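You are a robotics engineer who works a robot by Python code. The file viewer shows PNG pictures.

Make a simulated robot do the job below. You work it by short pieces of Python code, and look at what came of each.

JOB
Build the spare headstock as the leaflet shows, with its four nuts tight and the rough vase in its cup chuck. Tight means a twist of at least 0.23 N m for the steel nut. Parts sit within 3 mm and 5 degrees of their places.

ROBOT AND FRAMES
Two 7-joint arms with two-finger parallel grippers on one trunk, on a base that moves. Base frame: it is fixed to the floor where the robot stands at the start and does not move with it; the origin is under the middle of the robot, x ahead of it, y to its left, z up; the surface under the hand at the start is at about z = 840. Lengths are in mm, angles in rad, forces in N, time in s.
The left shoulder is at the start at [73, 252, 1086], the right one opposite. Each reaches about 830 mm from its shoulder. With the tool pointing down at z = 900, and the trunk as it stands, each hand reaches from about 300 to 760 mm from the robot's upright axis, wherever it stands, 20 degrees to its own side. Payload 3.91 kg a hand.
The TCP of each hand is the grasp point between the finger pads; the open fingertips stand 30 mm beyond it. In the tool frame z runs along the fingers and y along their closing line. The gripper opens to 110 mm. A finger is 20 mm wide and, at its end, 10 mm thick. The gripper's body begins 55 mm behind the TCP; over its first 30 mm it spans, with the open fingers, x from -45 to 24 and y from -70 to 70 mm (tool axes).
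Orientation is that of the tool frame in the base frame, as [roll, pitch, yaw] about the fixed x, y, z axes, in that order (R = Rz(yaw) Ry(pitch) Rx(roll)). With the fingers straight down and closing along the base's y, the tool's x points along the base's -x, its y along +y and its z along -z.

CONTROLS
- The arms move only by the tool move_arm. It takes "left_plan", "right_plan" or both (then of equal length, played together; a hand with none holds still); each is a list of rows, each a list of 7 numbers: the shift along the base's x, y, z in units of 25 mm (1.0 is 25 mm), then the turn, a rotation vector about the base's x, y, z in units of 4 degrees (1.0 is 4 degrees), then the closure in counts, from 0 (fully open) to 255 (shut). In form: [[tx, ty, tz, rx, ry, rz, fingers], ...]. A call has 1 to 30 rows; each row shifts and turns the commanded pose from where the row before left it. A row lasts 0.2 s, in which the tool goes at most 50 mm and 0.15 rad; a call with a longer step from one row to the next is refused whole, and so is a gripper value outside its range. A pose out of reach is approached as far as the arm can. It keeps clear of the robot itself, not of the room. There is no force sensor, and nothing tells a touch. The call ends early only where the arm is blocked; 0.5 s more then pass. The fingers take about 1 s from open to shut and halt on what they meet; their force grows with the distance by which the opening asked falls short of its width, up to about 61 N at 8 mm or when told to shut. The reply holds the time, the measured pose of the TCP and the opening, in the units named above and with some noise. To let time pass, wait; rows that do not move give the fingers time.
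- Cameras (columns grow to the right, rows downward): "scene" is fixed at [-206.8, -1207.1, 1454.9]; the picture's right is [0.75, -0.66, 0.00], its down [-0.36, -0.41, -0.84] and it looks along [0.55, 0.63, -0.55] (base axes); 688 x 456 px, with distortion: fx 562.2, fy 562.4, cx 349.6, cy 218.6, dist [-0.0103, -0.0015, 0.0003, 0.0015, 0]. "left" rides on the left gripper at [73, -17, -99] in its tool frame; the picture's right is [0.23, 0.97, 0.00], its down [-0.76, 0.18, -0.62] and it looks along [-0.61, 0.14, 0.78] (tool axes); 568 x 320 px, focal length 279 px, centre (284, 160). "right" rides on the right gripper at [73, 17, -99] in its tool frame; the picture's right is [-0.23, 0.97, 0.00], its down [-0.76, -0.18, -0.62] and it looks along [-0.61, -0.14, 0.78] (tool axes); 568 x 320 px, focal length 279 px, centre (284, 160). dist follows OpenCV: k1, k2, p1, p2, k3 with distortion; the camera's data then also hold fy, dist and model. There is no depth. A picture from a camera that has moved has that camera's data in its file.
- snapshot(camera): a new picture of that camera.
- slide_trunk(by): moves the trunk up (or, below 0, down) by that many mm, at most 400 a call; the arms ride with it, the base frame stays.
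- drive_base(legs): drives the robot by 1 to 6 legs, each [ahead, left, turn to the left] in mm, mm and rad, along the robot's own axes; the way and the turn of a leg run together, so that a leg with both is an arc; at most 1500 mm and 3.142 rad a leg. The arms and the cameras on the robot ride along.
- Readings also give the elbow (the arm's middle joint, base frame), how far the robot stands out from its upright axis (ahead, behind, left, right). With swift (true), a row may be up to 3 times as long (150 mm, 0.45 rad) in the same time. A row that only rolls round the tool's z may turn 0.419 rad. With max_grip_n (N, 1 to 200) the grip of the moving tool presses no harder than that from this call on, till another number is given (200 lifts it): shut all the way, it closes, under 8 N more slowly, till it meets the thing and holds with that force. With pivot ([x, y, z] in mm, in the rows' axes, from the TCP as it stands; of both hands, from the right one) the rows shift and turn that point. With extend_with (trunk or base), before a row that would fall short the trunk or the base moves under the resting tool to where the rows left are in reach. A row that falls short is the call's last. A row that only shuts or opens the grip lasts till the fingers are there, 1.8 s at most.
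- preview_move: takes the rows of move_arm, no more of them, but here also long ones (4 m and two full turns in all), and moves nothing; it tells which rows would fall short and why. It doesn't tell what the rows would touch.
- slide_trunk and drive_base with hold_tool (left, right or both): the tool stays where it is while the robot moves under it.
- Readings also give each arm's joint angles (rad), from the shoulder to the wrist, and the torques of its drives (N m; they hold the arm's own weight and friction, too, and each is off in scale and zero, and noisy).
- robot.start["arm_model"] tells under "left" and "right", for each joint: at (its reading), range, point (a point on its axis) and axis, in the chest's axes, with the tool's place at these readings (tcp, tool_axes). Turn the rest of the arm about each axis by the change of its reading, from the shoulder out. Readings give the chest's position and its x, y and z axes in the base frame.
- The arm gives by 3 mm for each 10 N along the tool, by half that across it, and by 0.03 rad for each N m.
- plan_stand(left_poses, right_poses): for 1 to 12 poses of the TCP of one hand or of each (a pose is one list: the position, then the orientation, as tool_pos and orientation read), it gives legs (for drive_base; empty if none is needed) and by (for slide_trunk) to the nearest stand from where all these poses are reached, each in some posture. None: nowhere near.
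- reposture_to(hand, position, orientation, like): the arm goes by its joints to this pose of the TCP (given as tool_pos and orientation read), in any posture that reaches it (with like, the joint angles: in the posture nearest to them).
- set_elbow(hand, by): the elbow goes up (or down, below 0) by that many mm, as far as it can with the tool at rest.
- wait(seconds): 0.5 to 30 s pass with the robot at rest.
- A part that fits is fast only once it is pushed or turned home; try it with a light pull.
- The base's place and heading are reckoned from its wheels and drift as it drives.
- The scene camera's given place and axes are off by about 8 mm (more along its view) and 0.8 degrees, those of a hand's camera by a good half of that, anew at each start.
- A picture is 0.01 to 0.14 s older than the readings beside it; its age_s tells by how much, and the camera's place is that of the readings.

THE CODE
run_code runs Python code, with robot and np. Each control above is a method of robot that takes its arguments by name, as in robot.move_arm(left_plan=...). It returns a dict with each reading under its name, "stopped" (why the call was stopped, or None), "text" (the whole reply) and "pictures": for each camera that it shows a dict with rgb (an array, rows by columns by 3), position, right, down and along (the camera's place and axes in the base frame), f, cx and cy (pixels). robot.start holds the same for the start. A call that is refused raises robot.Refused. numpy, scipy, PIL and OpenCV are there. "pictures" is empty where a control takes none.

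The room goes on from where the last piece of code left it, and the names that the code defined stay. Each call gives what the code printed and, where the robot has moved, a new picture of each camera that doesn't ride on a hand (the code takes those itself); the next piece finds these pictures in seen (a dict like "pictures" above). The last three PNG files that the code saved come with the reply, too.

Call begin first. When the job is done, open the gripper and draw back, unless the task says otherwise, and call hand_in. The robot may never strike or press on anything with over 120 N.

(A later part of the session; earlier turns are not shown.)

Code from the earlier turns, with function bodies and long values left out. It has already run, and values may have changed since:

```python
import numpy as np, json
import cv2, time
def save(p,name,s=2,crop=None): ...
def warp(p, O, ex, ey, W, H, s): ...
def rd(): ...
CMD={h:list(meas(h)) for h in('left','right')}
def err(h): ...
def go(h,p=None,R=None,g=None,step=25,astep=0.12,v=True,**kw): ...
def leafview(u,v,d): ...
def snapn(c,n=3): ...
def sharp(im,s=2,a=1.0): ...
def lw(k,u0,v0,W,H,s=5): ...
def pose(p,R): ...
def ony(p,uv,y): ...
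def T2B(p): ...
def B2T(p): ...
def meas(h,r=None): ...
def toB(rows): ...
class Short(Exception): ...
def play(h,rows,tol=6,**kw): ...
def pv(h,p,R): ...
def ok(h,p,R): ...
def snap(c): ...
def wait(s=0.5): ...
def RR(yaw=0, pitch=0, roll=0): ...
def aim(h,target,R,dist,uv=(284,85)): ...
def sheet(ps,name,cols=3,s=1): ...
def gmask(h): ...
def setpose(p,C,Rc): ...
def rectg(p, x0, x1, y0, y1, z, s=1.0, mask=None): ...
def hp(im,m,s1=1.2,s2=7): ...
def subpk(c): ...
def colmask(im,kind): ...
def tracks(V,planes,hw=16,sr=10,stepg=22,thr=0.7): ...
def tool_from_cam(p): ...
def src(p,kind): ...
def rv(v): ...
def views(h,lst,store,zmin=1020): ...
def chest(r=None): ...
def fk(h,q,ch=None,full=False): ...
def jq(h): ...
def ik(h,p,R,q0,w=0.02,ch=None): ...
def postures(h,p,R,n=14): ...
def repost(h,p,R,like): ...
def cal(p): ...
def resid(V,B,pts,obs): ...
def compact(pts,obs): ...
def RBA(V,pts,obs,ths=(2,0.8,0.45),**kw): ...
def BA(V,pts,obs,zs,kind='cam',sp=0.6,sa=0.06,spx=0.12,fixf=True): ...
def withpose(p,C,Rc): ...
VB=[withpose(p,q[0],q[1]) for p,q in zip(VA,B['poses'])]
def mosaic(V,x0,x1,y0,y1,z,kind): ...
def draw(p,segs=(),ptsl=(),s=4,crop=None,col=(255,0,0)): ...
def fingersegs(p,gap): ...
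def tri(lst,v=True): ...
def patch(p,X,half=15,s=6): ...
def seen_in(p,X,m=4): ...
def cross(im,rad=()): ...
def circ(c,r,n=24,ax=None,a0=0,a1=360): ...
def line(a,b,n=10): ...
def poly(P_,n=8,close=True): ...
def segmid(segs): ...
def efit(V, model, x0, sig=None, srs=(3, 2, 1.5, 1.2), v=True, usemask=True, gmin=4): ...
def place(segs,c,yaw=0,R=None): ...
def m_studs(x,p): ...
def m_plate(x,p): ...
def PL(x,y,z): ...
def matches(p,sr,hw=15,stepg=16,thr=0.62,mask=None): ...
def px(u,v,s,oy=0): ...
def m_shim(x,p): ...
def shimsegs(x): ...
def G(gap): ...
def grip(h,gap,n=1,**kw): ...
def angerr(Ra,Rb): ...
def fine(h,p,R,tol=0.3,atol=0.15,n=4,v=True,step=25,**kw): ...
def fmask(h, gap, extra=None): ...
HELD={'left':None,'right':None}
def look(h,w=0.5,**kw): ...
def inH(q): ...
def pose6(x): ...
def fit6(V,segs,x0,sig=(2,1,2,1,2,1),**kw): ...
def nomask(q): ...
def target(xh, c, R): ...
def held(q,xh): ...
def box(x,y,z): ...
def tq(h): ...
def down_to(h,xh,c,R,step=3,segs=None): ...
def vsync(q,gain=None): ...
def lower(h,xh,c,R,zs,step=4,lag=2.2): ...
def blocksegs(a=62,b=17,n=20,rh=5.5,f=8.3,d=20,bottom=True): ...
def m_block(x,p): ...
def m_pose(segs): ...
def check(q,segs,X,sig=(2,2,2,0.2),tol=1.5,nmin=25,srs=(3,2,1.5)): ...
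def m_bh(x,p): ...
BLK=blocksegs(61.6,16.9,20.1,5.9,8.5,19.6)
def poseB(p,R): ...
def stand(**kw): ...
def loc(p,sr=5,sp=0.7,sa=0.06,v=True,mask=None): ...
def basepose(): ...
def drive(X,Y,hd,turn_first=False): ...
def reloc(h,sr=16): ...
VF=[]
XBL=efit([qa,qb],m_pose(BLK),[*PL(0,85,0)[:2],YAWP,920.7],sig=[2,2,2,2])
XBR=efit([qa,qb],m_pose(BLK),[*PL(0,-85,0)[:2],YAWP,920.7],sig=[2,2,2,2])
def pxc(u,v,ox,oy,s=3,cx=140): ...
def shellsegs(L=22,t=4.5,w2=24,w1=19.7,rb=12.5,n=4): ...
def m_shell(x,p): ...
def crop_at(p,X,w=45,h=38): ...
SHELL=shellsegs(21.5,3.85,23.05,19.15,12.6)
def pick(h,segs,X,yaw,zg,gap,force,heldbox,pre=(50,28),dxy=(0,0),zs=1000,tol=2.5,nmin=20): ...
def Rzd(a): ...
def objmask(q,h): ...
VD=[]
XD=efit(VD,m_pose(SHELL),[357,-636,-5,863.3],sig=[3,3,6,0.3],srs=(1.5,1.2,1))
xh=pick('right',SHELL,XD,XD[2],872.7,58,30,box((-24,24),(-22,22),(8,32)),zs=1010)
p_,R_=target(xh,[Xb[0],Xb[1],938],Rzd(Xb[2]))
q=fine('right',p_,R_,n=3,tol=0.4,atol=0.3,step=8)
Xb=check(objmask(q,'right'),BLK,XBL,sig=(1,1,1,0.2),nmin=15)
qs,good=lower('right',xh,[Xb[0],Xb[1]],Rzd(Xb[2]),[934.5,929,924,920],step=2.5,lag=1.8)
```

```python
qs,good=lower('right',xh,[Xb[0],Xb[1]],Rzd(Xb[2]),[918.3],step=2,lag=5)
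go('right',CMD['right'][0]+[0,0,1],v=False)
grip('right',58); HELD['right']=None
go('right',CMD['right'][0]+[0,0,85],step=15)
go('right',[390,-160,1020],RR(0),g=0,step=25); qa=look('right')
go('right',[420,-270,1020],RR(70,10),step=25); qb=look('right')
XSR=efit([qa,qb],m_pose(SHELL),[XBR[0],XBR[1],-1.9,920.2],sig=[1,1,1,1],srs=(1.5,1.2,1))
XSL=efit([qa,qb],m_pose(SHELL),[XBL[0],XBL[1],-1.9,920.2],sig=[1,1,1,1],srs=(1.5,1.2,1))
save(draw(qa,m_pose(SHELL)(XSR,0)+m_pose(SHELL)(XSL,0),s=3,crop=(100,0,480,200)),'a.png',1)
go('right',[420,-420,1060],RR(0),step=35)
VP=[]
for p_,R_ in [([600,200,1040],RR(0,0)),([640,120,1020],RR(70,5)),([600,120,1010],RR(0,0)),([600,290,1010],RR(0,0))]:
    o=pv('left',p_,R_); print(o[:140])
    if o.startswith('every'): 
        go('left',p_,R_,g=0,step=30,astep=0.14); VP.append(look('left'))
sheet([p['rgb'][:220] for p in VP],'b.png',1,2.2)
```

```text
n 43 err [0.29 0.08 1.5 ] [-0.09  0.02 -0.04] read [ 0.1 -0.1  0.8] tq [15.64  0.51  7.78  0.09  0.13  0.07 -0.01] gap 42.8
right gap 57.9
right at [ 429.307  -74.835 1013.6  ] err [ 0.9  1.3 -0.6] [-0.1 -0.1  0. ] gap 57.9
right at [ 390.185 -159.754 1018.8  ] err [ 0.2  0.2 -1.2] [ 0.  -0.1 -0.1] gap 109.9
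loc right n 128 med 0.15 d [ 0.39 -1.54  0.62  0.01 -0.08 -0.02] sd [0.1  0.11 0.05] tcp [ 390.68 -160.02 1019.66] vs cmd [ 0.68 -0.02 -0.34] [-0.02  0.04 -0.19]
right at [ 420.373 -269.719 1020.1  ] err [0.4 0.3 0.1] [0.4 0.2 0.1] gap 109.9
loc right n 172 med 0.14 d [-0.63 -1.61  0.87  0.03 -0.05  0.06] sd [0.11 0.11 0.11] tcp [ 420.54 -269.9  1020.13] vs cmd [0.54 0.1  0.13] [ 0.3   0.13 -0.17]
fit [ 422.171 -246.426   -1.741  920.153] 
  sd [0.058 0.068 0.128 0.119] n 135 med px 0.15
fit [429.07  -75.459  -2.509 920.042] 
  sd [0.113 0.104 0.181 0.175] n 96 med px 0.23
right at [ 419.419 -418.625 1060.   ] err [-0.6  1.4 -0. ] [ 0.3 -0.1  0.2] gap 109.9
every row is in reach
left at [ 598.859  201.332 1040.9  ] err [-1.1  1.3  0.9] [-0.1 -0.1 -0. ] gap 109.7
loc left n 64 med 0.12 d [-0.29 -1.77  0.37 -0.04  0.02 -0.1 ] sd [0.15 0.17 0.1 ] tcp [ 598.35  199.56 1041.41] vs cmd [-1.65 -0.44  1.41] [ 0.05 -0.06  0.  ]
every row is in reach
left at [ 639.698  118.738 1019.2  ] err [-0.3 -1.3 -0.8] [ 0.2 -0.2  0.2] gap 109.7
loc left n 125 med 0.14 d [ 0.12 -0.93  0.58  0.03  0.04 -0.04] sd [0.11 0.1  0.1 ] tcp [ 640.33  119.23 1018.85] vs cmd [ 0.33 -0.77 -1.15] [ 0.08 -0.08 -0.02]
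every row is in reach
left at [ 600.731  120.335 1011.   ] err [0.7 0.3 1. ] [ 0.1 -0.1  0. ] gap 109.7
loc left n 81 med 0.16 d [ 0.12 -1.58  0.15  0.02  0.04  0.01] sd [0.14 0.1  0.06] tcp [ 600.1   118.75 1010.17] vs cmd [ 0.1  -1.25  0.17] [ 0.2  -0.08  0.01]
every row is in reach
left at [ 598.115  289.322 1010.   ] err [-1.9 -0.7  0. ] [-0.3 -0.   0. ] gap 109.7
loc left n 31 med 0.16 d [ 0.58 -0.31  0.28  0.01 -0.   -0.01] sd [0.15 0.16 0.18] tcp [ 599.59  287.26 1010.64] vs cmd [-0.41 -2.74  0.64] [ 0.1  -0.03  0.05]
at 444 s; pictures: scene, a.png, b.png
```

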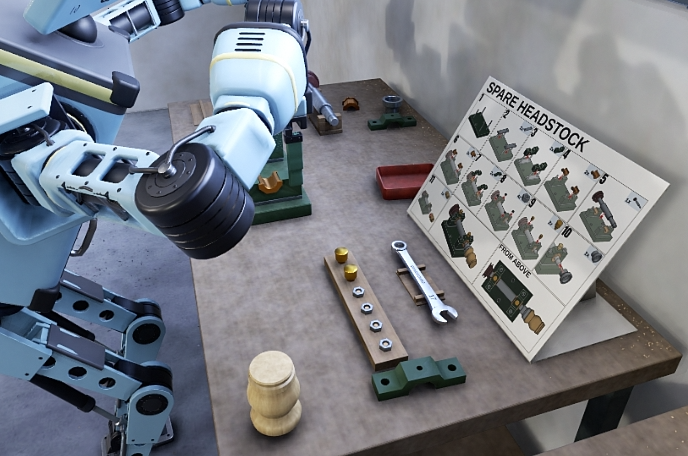

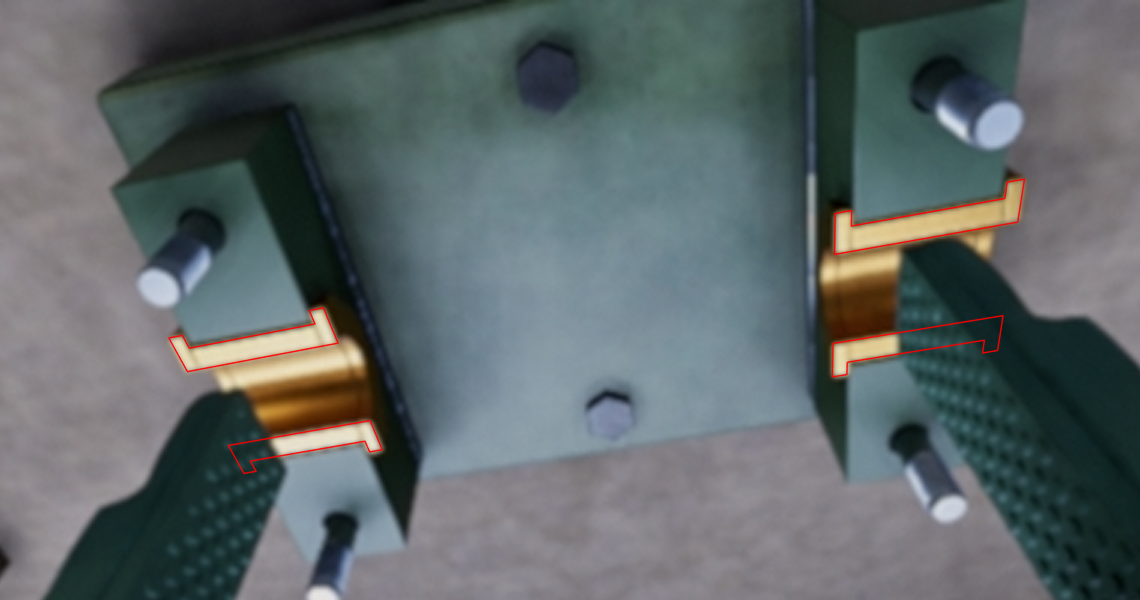

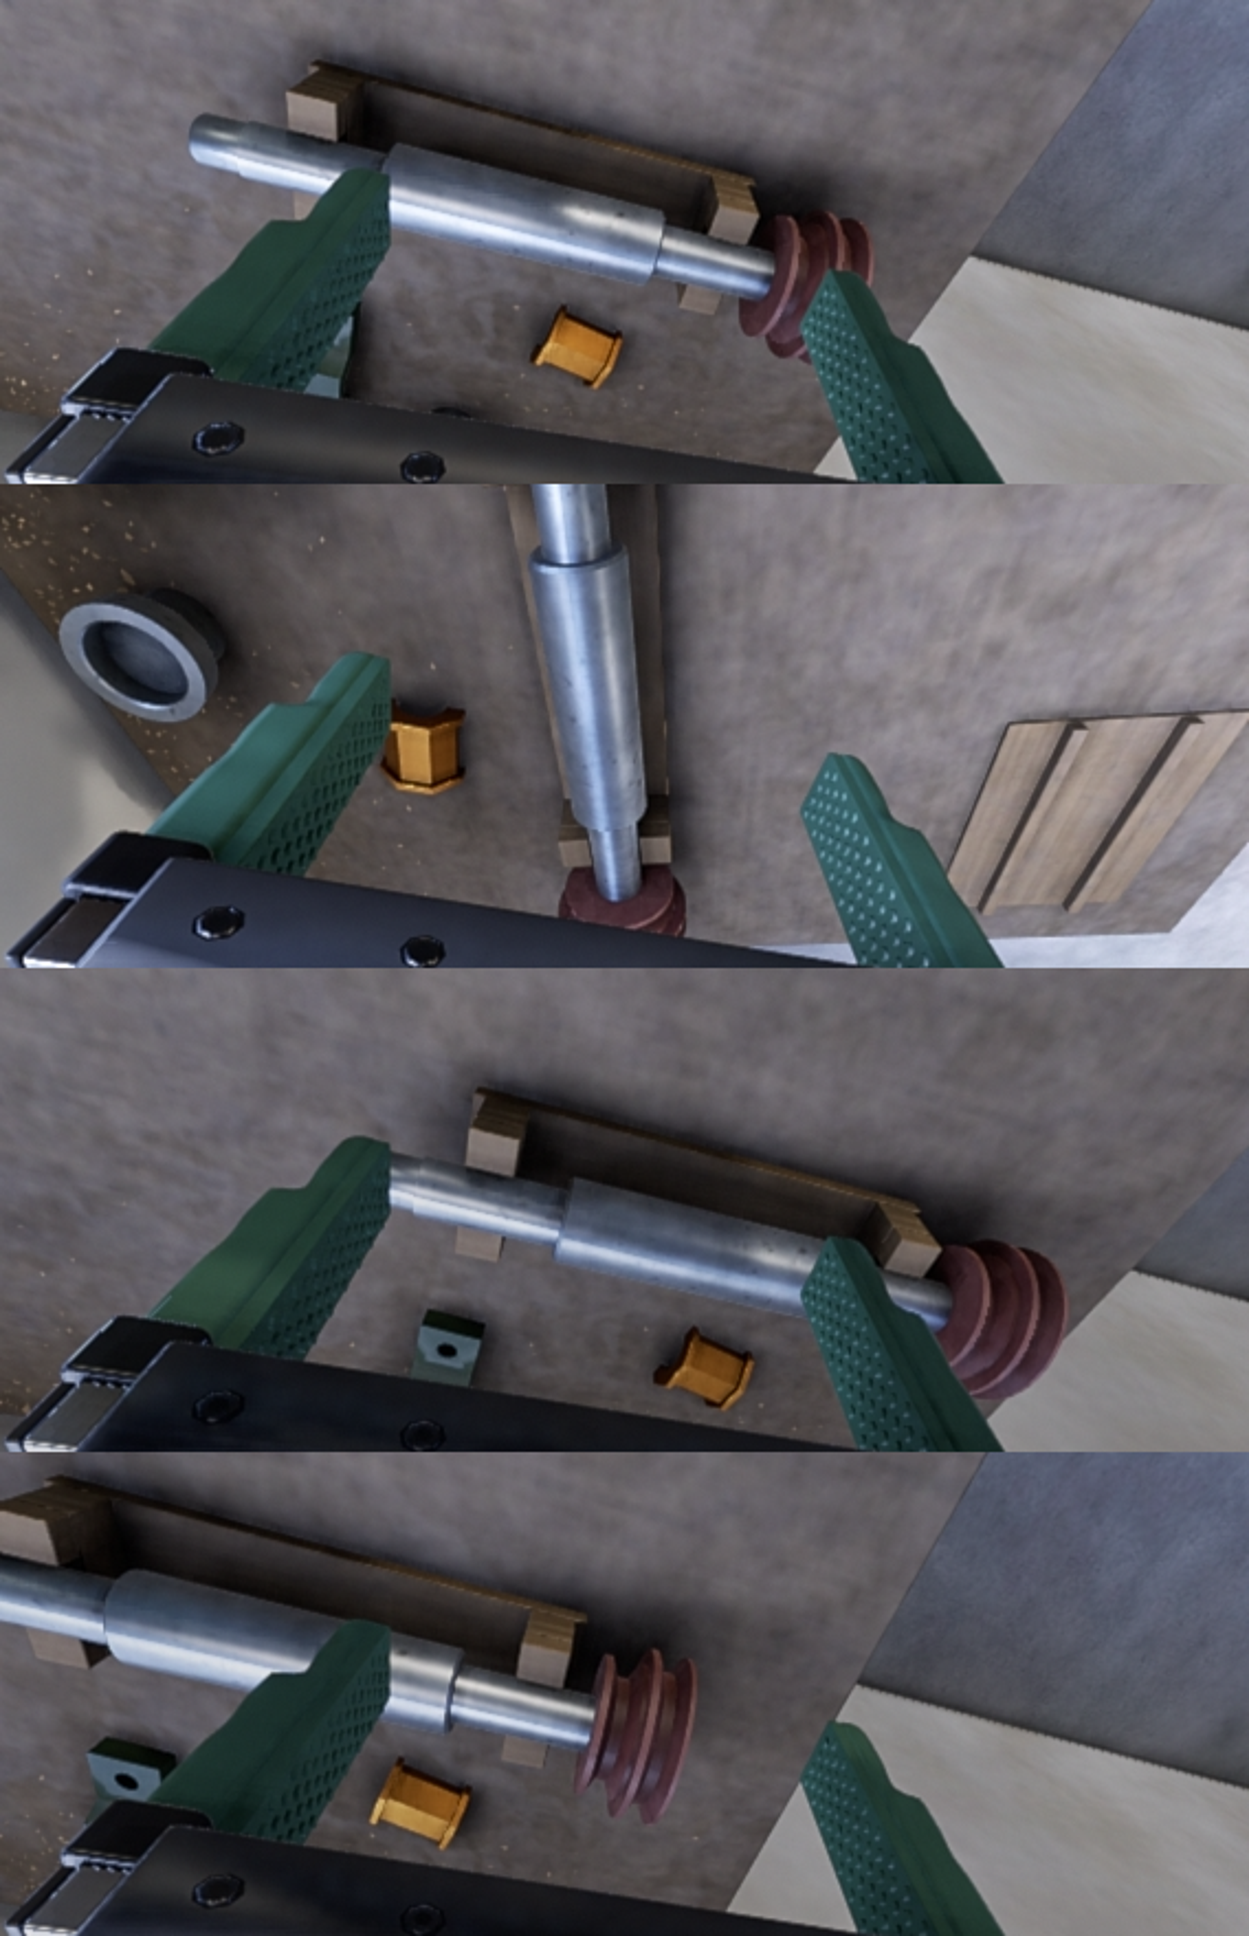

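```python
def cyl_sil(p,A,u,r_,s0,s1,n=8):
    # silhouette lines of a cylinder on axis A+s*u seen from camera p
    w=p['position']-A; w=w-(w@u)*u; D=np.linalg.norm(w); w/=D; v=np.cross(u,w); ca=r_/D; sa=np.sqrt(1-ca**2)
    return [line(A+s0*u+r_*(ca*w+sg*sa*v),A+s1*u+r_*(ca*w+sg*sa*v),n) for sg in(-1,1)]
def arc(p,A,u,r_,s,half=75,n=8):
    w=p['position']-A; w=w-(w@u)*u; w/=np.linalg.norm(w); v=np.cross(u,w)
    return circ(A+s*u,r_,n,np.array([w,v,u]).T,-half,half)
def spsegs(p,A,u,Lh=63,r1=17,r2=12.5,sn=-125,sp_=122,sj=-105):
    s=cyl_sil(p,A,u,r1,-Lh+2,Lh-2,16)+cyl_sil(p,A,u,r2,sj,-Lh-8,6)+cyl_sil(p,A,u,r2,Lh+8,sp_-12,6)
    s+=[arc(p,A,u,r1,-Lh),arc(p,A,u,r1,Lh)]
    return s
def axis_of(yaw,tilt=0): return Rzd(yaw)@np.array([0,np.cos(np.radians(tilt)),np.sin(np.radians(tilt))])
def m_sp(x,p): return spsegs(p,np.array([x[0],x[1],x[3]]),axis_of(x[2]),*x[4:])
s=2.2
a=tri([(VP[0],px(388,178,s)),(VP[2],px(563,1218,s,968)),(VP[3],px(113,1612,s,1452))])
b=tri([(VP[0],px(658,248,s)),(VP[3],px(455,1690,s,1452)),(VP[1],px(612,822,s,484))])
print('pulley',tri([(VP[0],px(773,273,s)),(VP[2],px(948,1307,s,968)),(VP[3],px(594,1722,s,1452))]))
c=(a+b)/2
XSP=efit(VP+[VB[17],VB[18]],m_sp,[c[0]+6,c[1],-2.3,c[2]-13,63,17,12.5],sig=[6,6,3,6,3,2,2],srs=(5,4,3,2,1.5))
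sheet([draw(p,m_sp(XSP,p),s=3,crop=(0,0,500,200)) for p in VP[:3]],'a.png',1)
```

```text
tri [649.099 109.282 897.435] [[-1.4, 0.7], [0.8, -0.1], [0.8, -0.7]]
tri [656.968 233.638 894.97 ] [[0.2, 1.1], [0.4, 2.0], [2.1, -1.7]]
tri [657.398 291.57  893.54 ] [[-0.2, 0.3], [0.1, 0.1], [0.1, -0.4]]
pulley [657.398 291.57  893.54 ]
fit [655.984 170.673  -2.271 887.29   61.383  16.404  10.407] 
  sd [0.094 0.117 0.033 0.173 0.121 0.059 0.058] n 280 med px 0.18
at 444 s; pictures: a.png
```

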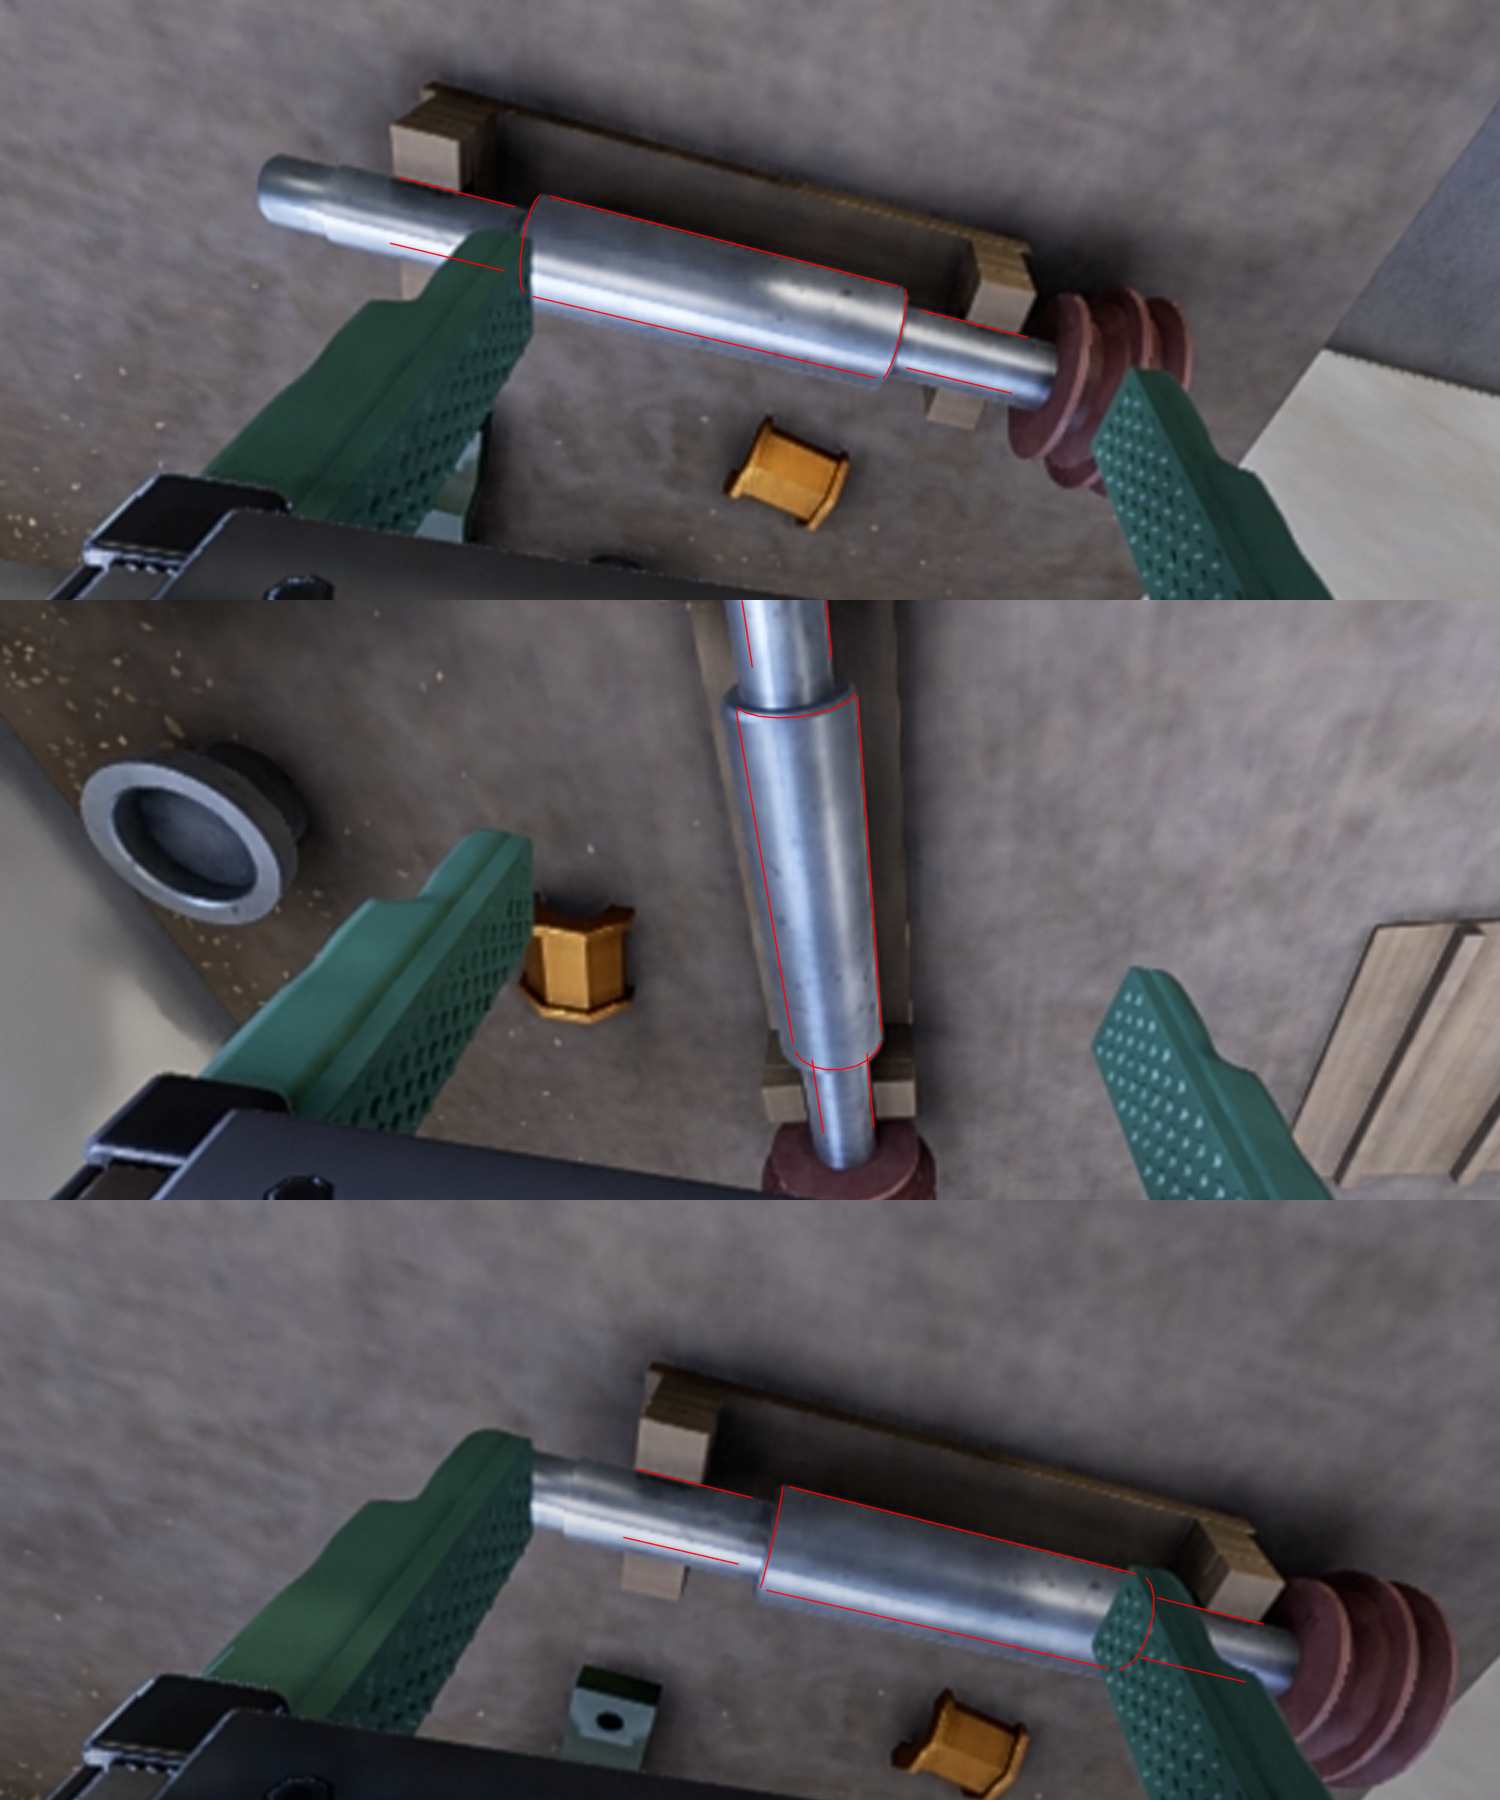

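```python
XSP=efit(VP+[VB[17],VB[18]],m_sp,[658,170.7,-2.27,886.5,62,18.2,12.5],sig=[2,2,1,2,1,1,0.3],srs=(1.2,1,1),gmin=2)
A=np.array([XSP[0],XSP[1],XSP[3]]); u=axis_of(XSP[2])
# picture of the plane through the axis, square to the camera
def axview(p,A,u,s0,s1,hw=50,s=4):
    w=p['position']-A; w=w-(w@u)*u; w/=np.linalg.norm(w); v=np.cross(u,w)
    im=warp(p,A+s0*u-hw*v,u,v,s1-s0,2*hw,s)
    for t in range(int(np.ceil(s0/10)*10),s1,10):
        cv2.line(im,(int((t-s0)*s),0),(int((t-s0)*s),8),(255,255,0),1)
        if t%20==0: cv2.putText(im,str(t),(int((t-s0)*s)-12,22),0,0.4,(255,255,0),1)
    for t in range(-hw+10,hw,10): cv2.line(im,(0,int((t+hw)*s)),(8,int((t+hw)*s)),(255,255,0),1)
    return im
sheet([axview(p,A,u,-170,190) for p in (VP[0],VP[3],VB[18],VF[1])],'a.png',1)
```

```text
fit [658.21  170.462  -2.298 887.68   61.08   18.618  12.551] 
  sd [0.064 0.059 0.033 0.121 0.06  0.039 0.054] n 334 med px 0.13
at 444 s; pictures: a.png
```

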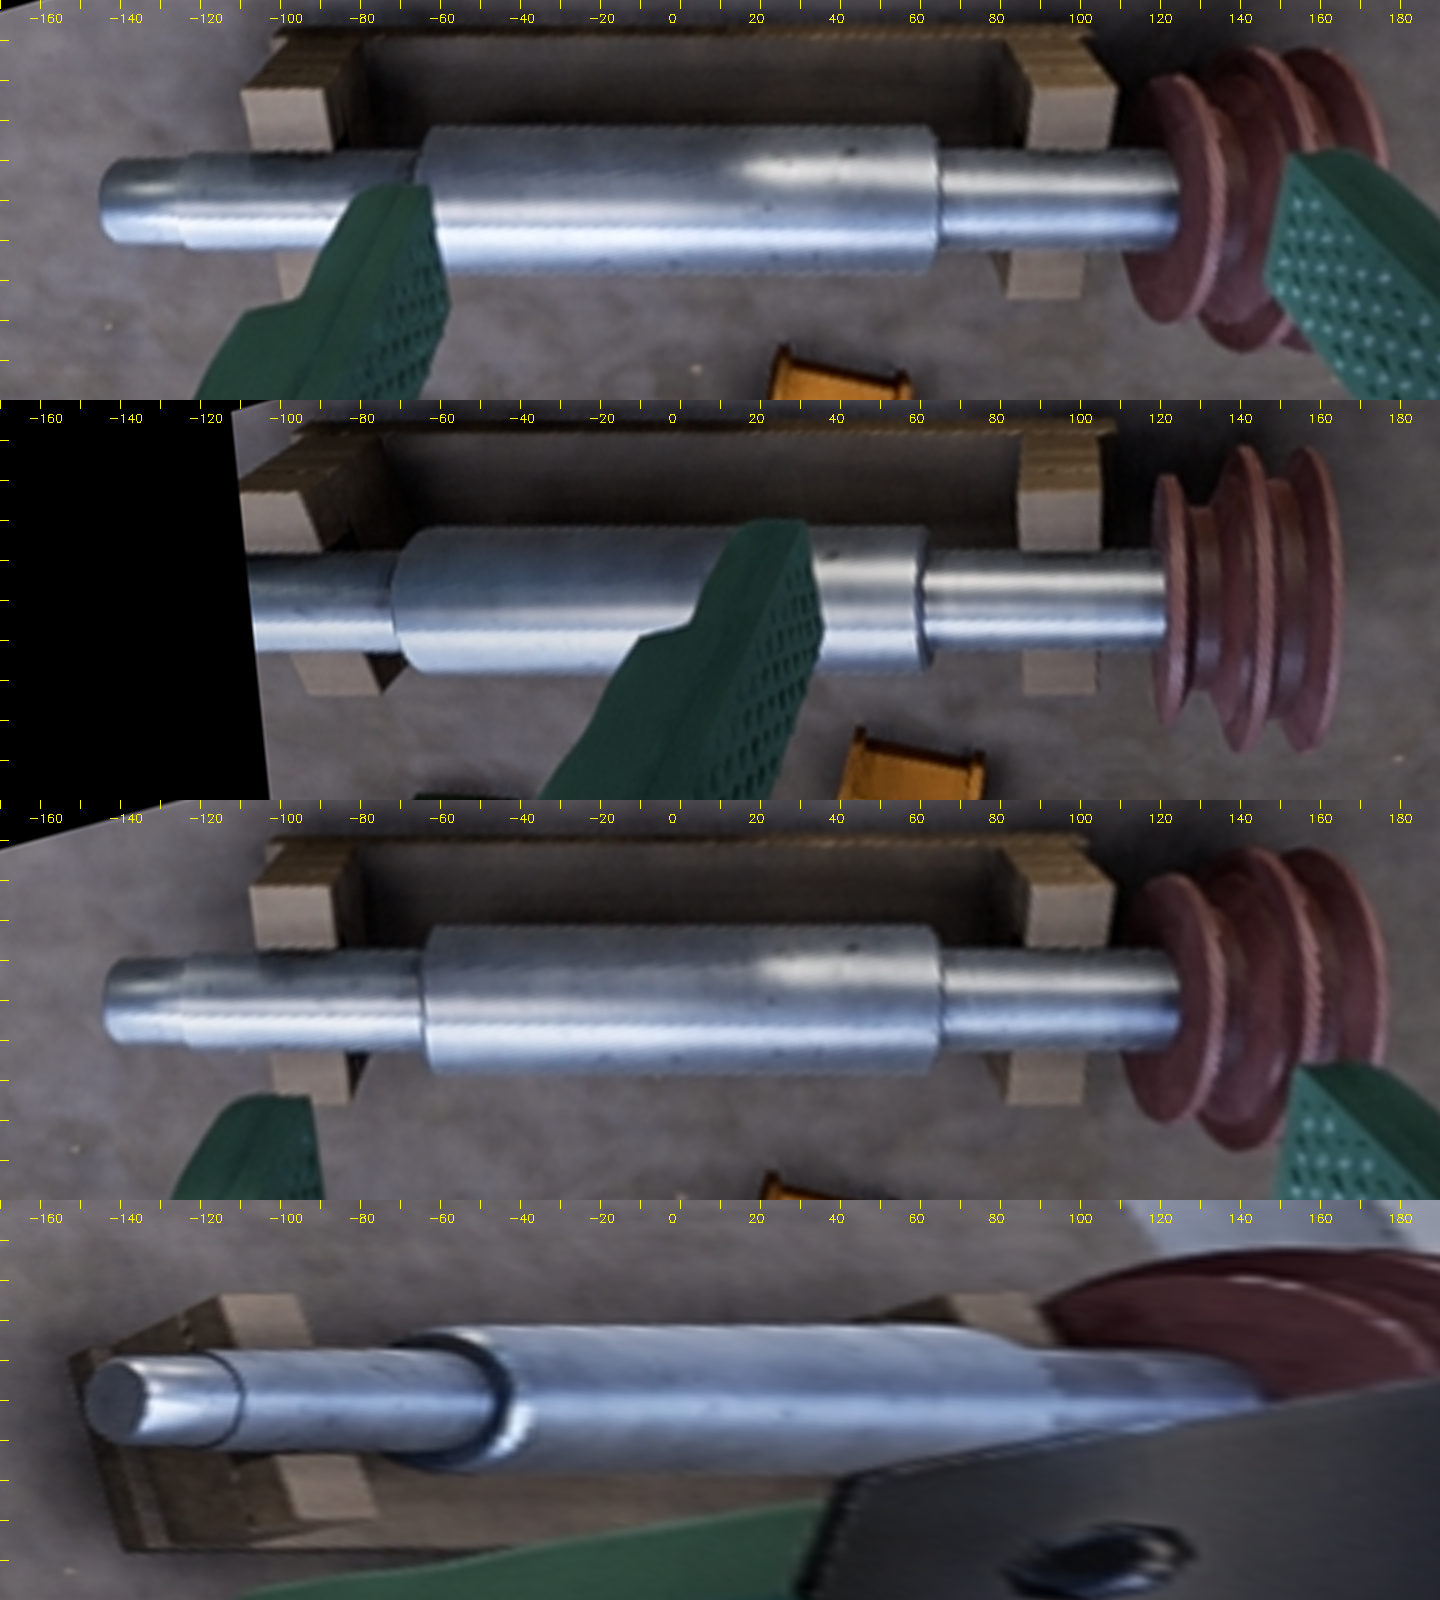

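```python
sg=46; Pg=A+sg*u+[0,0,10]; Rg=RR(XSP[2]+90)
print(pv('left',Pg+[0,0,120],Rg),pv('left',Pg,Rg))
go('left',Pg+[0,0,120],Rg,g=G(62),step=30,astep=0.14)
q=fine('left',Pg+[0,0,55],Rg,n=1,step=15)
def m_sp4(x,p): return spsegs(p,np.array([x[0],x[1],x[3]]),axis_of(x[2]),61.1,18.6,12.55)
Xn=efit([q],m_sp4,XSP[:4],sig=[1,1,0.3,0.3],srs=(1.5,1.2,1),gmin=2)
save(draw(q,m_sp4(XSP,q),s=2.5),'a.png',1)
```

```text
every row is in reach every row is in reach
left at [ 659.332  215.57  1016.5  ] err [-0.7 -0.9 -1.2] [0.1 0.1 0.4] gap 62.4
 fine left n 67 sd [0.1  0.12 0.21] err [-0.18 -1.79 -0.1 ] [-0.1   0.11 -0.04] read [-1.6 -1.6 -0.7]
fit [658.204 170.571  -2.344 887.141] 
  sd [0.139 0.463 0.088 0.686] n 38 med px 0.14
at 448 s; pictures: scene, a.png
```

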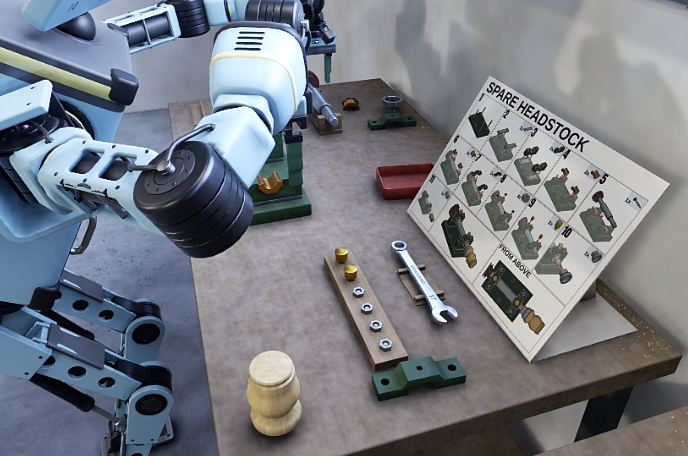

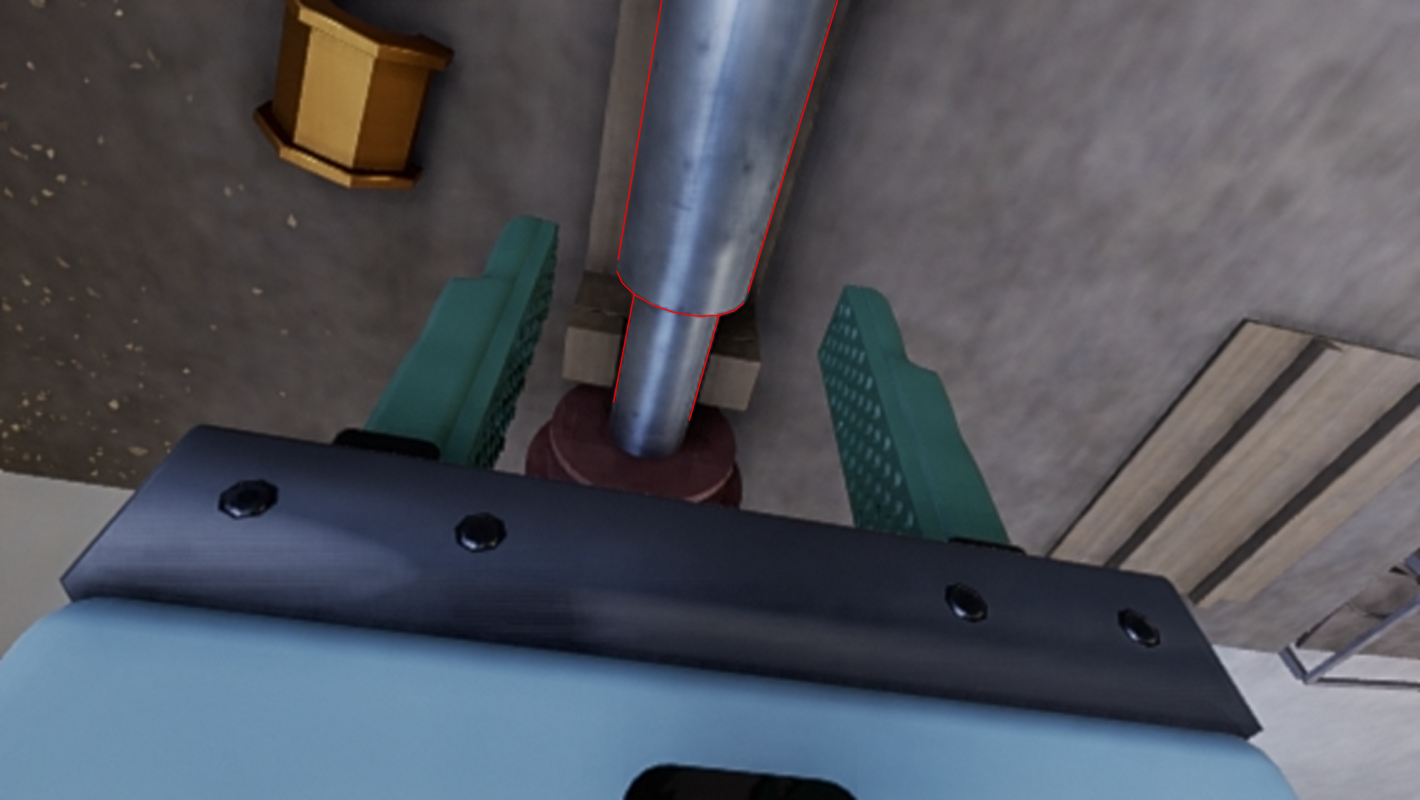

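```python
def tqavg(h,n=4):
    T_=[]
    for i in range(n): wait(0.5); T_.append(tq(h))
    return np.mean(T_,0)
def wrench(h,dt):
    p,R,P_,A_=fk(h,jq(h),full=True)
    J=np.c_[np.cross(A_,(p-P_)/1000),A_]   # rows joints: [force, moment]
    w=1/np.array([.3,.3,.2,.15,.04,.04,.03])
    return -np.linalg.lstsq(J*w[:,None],dt*w,rcond=None)[0]   # load on the hand
go('left',Pg+[0,0,15],Rg,step=10); q=fine('left',Pg,Rg,n=1,step=5)
t0_=tqavg('left')
grip('left',0,max_grip_n=200); HELD['left']=[box((-115,190),(-20,20),(-10,30))]
qb=look('left'); qs=[qb]
print(wrench('left',tqavg('left')-t0_))
for dz in(4,4,4):
    go('left',CMD['left'][0]+[0,0,dz],step=2); print(wrench('left',tqavg('left')-t0_)); qs.append(look('left',w=0))
sheet([draw(q,s=2,crop=(120,0,450,220)) for q in qs],'a.png',2)
```

```text
left at [659.955 216.995 911.9  ] err [-0.1  0.6 -0.8] [0.  0.1 0. ] gap 62.4
 fine left n 39 sd [0.12 0.11 0.22] err [-0.44  0.04 -0.49] [-0.06  0.13 -0.09] read [-0.8  0.1 -1.4]
left gap 36.3
loc left n 48 med 0.17 d [ 0.93 -0.23 -0.55  0.01 -0.02 -0.08] sd [0.11 0.1  0.2 ] tcp [660.07 216.23 897.48] vs cmd [ 0.24 -0.22  0.04] [ 0.38 -0.16 -0.  ]
[ 2.158  0.066  0.294 -0.015 -0.11   0.002]
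left at [659.838 216.197 896.6  ] err [ 0.  -0.2 -4.8] [0.4 0.1 0.2] gap 36.3
[  0.195  -1.712 -10.475  -0.031   0.33   -0.   ]
loc left n 46 med 0.25 d [ 0.98 -0.05 -0.94  0.02 -0.05 -0.13] sd [0.11 0.11 0.21] tcp [660.27 216.12 897.45] vs cmd [ 0.43 -0.32 -3.99] [ 0.38  0.11 -0.  ]
left at [661.056 217.749 898.9  ] err [ 1.2  1.3 -6.5] [ 0.4 -0.   0.2] gap 36.3
[  0.538   0.268 -18.008  -0.04    0.082  -0.012]
loc left n 51 med 0.21 d [-0.29  0.39 -0.55  0.05  0.01 -0.06] sd [0.1  0.1  0.19] tcp [661.37 217.11 898.97] vs cmd [ 1.54  0.67 -6.46] [ 0.4  -0.02 -0.02]
left at [660.109 217.7   903.7  ] err [ 0.3  1.3 -5.7] [ 0.3 -0.1  0.3] gap 36.3
[ -1.018   0.087 -17.648  -0.013  -0.179   0.002]
loc left n 51 med 0.21 d [ 0.01 -0.94  0.16  0.   -0.01 -0.02] sd [0.1  0.1  0.21] tcp [661.47 216.87 903.39] vs cmd [ 1.63  0.43 -6.05] [ 0.43 -0.06 -0.06]
at 464 s; pictures: scene, a.png
```

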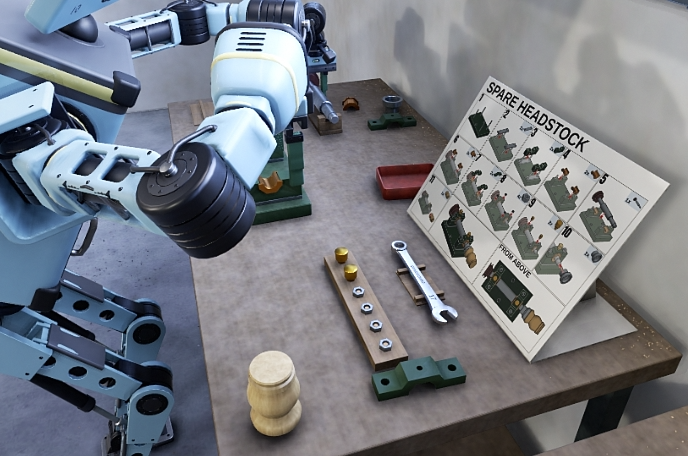

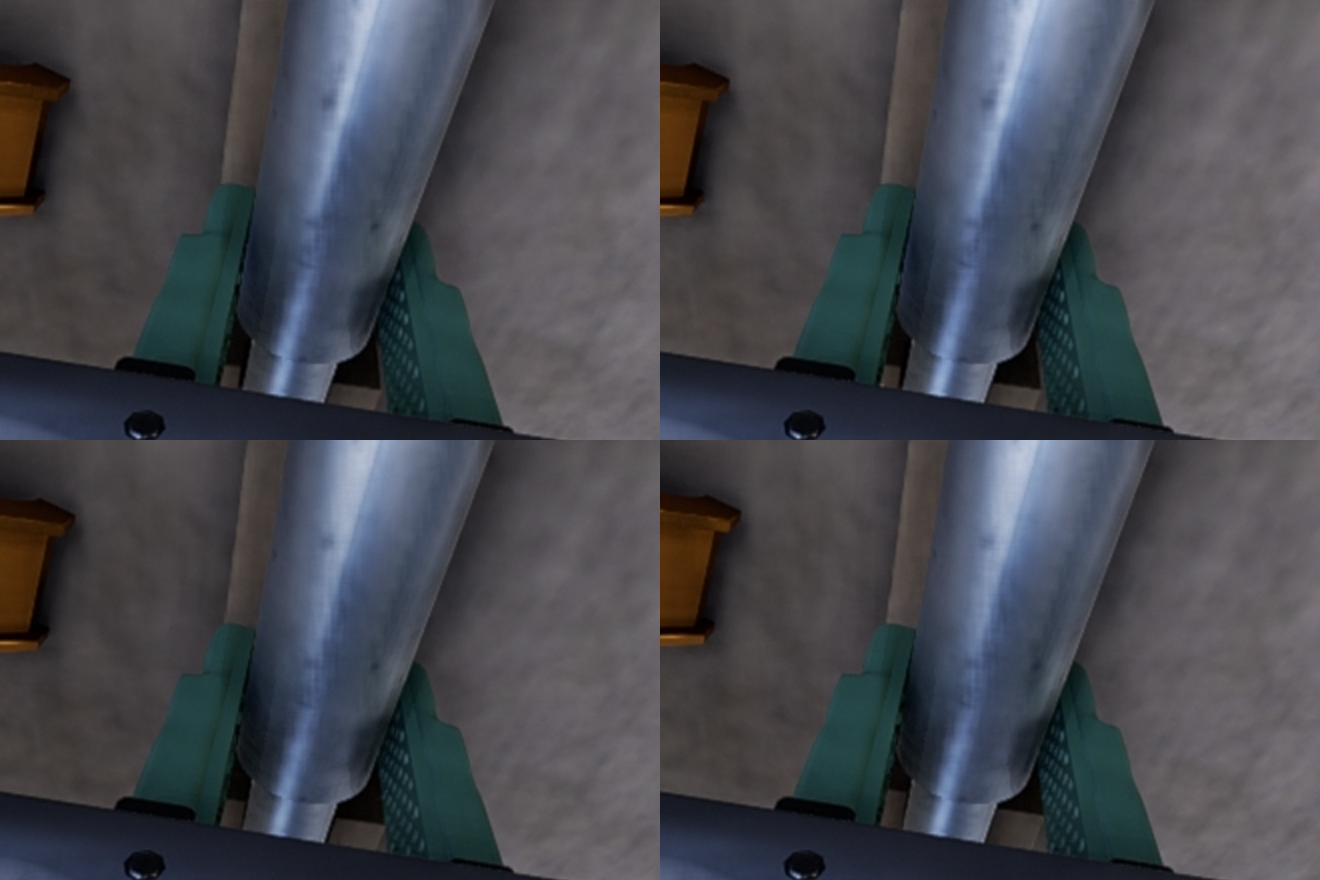

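```python
def m_sph(x,p):
    # in hand: axis along +x of the hand, pulley ahead; x: centre of thick part (x,y,z), yaw, tilt
    uu=Rzd(x[3])@np.array([np.cos(np.radians(x[4])),0,np.sin(np.radians(x[4]))])
    return cyl_sil(p,np.array(x[:3]),uu,18.6,-20,58,20)+cyl_sil(p,np.array(x[:3]),uu,12.55,72,95,6)+[arc(p,np.array(x[:3]),uu,18.6,61.1,70,12)]
go('left',CMD['left'][0]+[0,0,20],step=4); print(wrench('left',tqavg('left')-t0_)); qs.append(look('left',w=0))
for q in (qs[0],qs[3],qs[4]):
    xs=efit([nomask(inH(q))],m_sph,[-46,0.4,-10,0,0],sig=[2,0.3,1,0.3,2],srs=(2,1.5,1.2),gmin=2)
save(draw(inH(q),m_sph(xs,inH(q)),s=3,crop=(120,0,450,220)),'a.png',1)
save(snap('scene'),'b.png',5,crop=(270,50,400,150))
```

```text
left at [657.958 218.254 930.2  ] err [-1.9  1.8  0.8] [ 0.4 -0.   0.2] gap 36.3
[ -2.219   0.467 -17.941  -0.082  -0.413   0.005]
loc left n 64 med 0.23 d [ 0.96 -1.23  1.02 -0.   -0.01 -0.08] sd [0.1  0.1  0.19] tcp [659.49 216.88 929.33] vs cmd [-0.34  0.43 -0.11] [ 0.4  -0.    0.02]
fit [-45.611   0.71  -10.787  -0.114   0.32 ] 
  sd [0.327 0.096 0.348 0.13  0.507] n 56 med px 0.1
fit [-45.592   0.824 -11.163  -0.217   0.714] 
  sd [0.329 0.099 0.358 0.113 0.461] n 52 med px 0.07
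fit [-45.257   0.682 -10.64    0.079  -0.556] 
  sd [0.329 0.053 0.251 0.104 0.479] n 54 med px 0.1
at 468 s; pictures: scene, a.png, b.png
```

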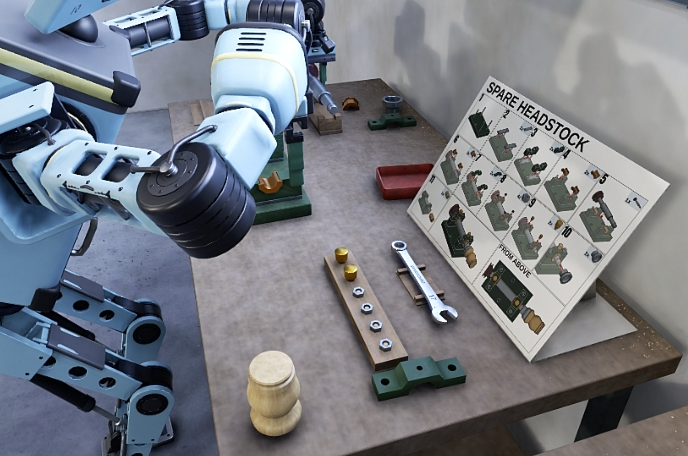

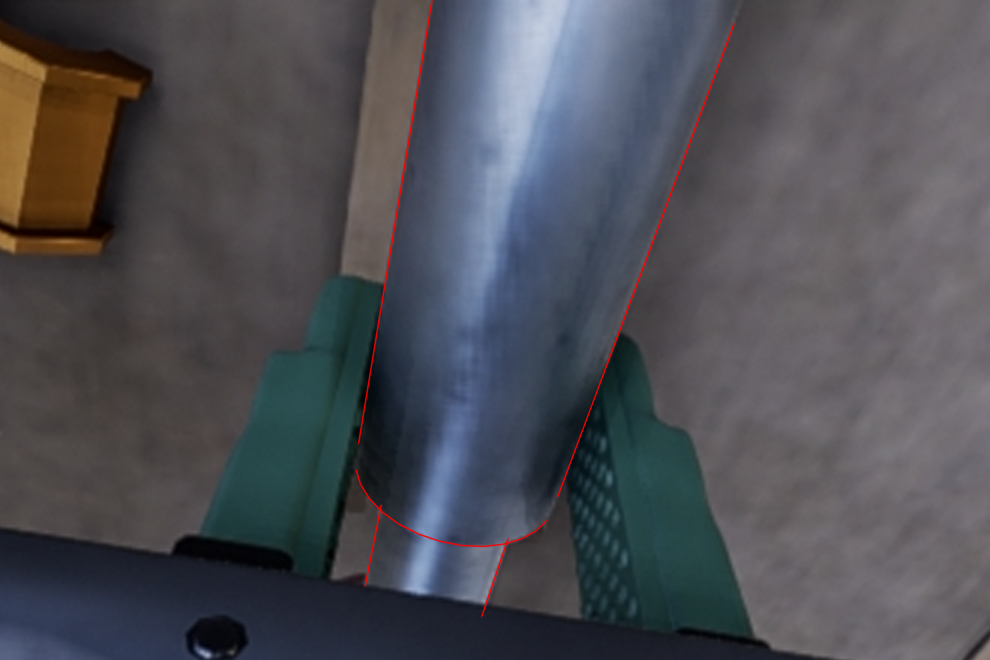

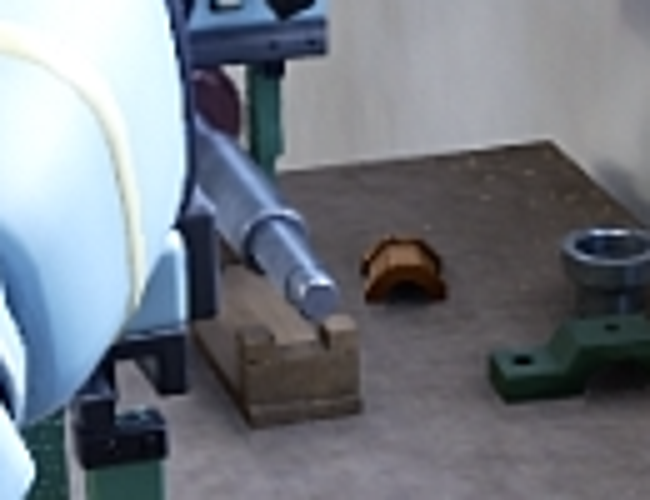

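```python
xh=np.array([-45.5,0.7,-10.7,0,0,0.])
CSP=(XSR[:2]+XSL[:2])/2; YSP=np.degrees(np.arctan2(*(XSL[:2]-XSR[:2])[::-1])); print(CSP,YSP)
go('left',CMD['left'][0]+[0,0,90],step=10)
p_,R_=target(xh,[*CSP,1008],Rzd(YSP)); print(pv('left',p_,R_))
go('left',p_,R_,step=15)
p_,R_=target(xh,[*CSP,975],Rzd(YSP)); q=fine('left',p_,R_,n=2,tol=0.6,atol=0.3,step=6)
p_,R_=target(xh,[*CSP,945],Rzd(YSP)); q=fine('left',p_,R_,n=3,tol=0.5,atol=0.25,step=5)
xs=efit([nomask(inH(q))],m_sph,[-45.5,0.7,-10.7,0,0],sig=[2,0.3,1,0.3,2],srs=(2,1.5,1.2),gmin=2)
o=pv('right',[420,-400,1010],RR(75,25)); print(o)
if o.startswith('every'): go('right',[420,-400,1010],RR(75,25),step=25)
qr=look('right')
c,Ro=held(q,xh); print(c)
def spfull(p,c,uu): return spsegs(p,c,uu,61.1,18.6,12.55,sj=-122)+[circ(c-141*uu,10,24,np.array([np.cross(uu,[0,0,1]),[0,0,1],uu]).T)]
sheet([draw(p,spfull(p,c,Ro[:,0])+m_pose(SHELL)(XSR,0)+m_pose(SHELL)(XSL,0),s=3,crop=(120,0,450,220)) for p in(q,qr)],'a.png',2)
```

```text
[ 425.62  -160.942] 87.68908843476515
left at [ 658.942  218.209 1020.8  ] err [-0.9  1.8  1.4] [ 0.3 -0.   0.3] gap 36.3
every row is in reach
left at [ 426.017 -114.143 1018.3  ] err [-2.1  1.4 -0.4] [0.5 0.1 0.1] gap 36.3
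 fine left n 81 sd [0.13 0.12 0.08] err [-0.7   1.65  2.11] [0.37 0.07 0.05] read [-2.   1.8  2.6]
 fine left n 85 sd [0.13 0.12 0.08] err [-0.85  0.98 -0.21] [-0.03  0.27  0.07] read [-2.3  0.8 -0.6]
 fine left n 63 sd [0.12 0.1  0.07] err [-0.24  0.03  0.64] [-0.06  0.29  0.09] read [-0.7 -0.1 -1.1]
 fine left n 66 sd [0.13 0.1  0.07] err [-0.23  0.25 -0.21] [ 0.18 -0.38  0.01] read [-0.3 -0.3 -1.9]
 fine left n 62 sd [0.12 0.1  0.07] err [-0.46 -0.11 -0.15] [-0.22 -0.09  0.05] read [-0.8 -0.5 -1.8]
fit [-45.813   0.635 -10.45   -0.066   0.084] 
  sd [0.313 0.043 0.239 0.098 0.467] n 47 med px 0.06
every row is in reach
right at [ 420.06 -399.15 1010.3 ] err [0.1 0.9 0.3] [-0.   0.1 -0.1] gap 109.9
loc right n 148 med 0.22 d [ 0.46 -1.97 -0.47  0.16  0.08  0.05] sd [0.1  0.07 0.09] tcp [ 418.97 -398.45 1009.47] vs cmd [-1.03  1.55 -0.53] [-0.08  0.08 -0.15]
[ 425.209 -161.094  945.025]
at 488 s; pictures: scene, a.png
```

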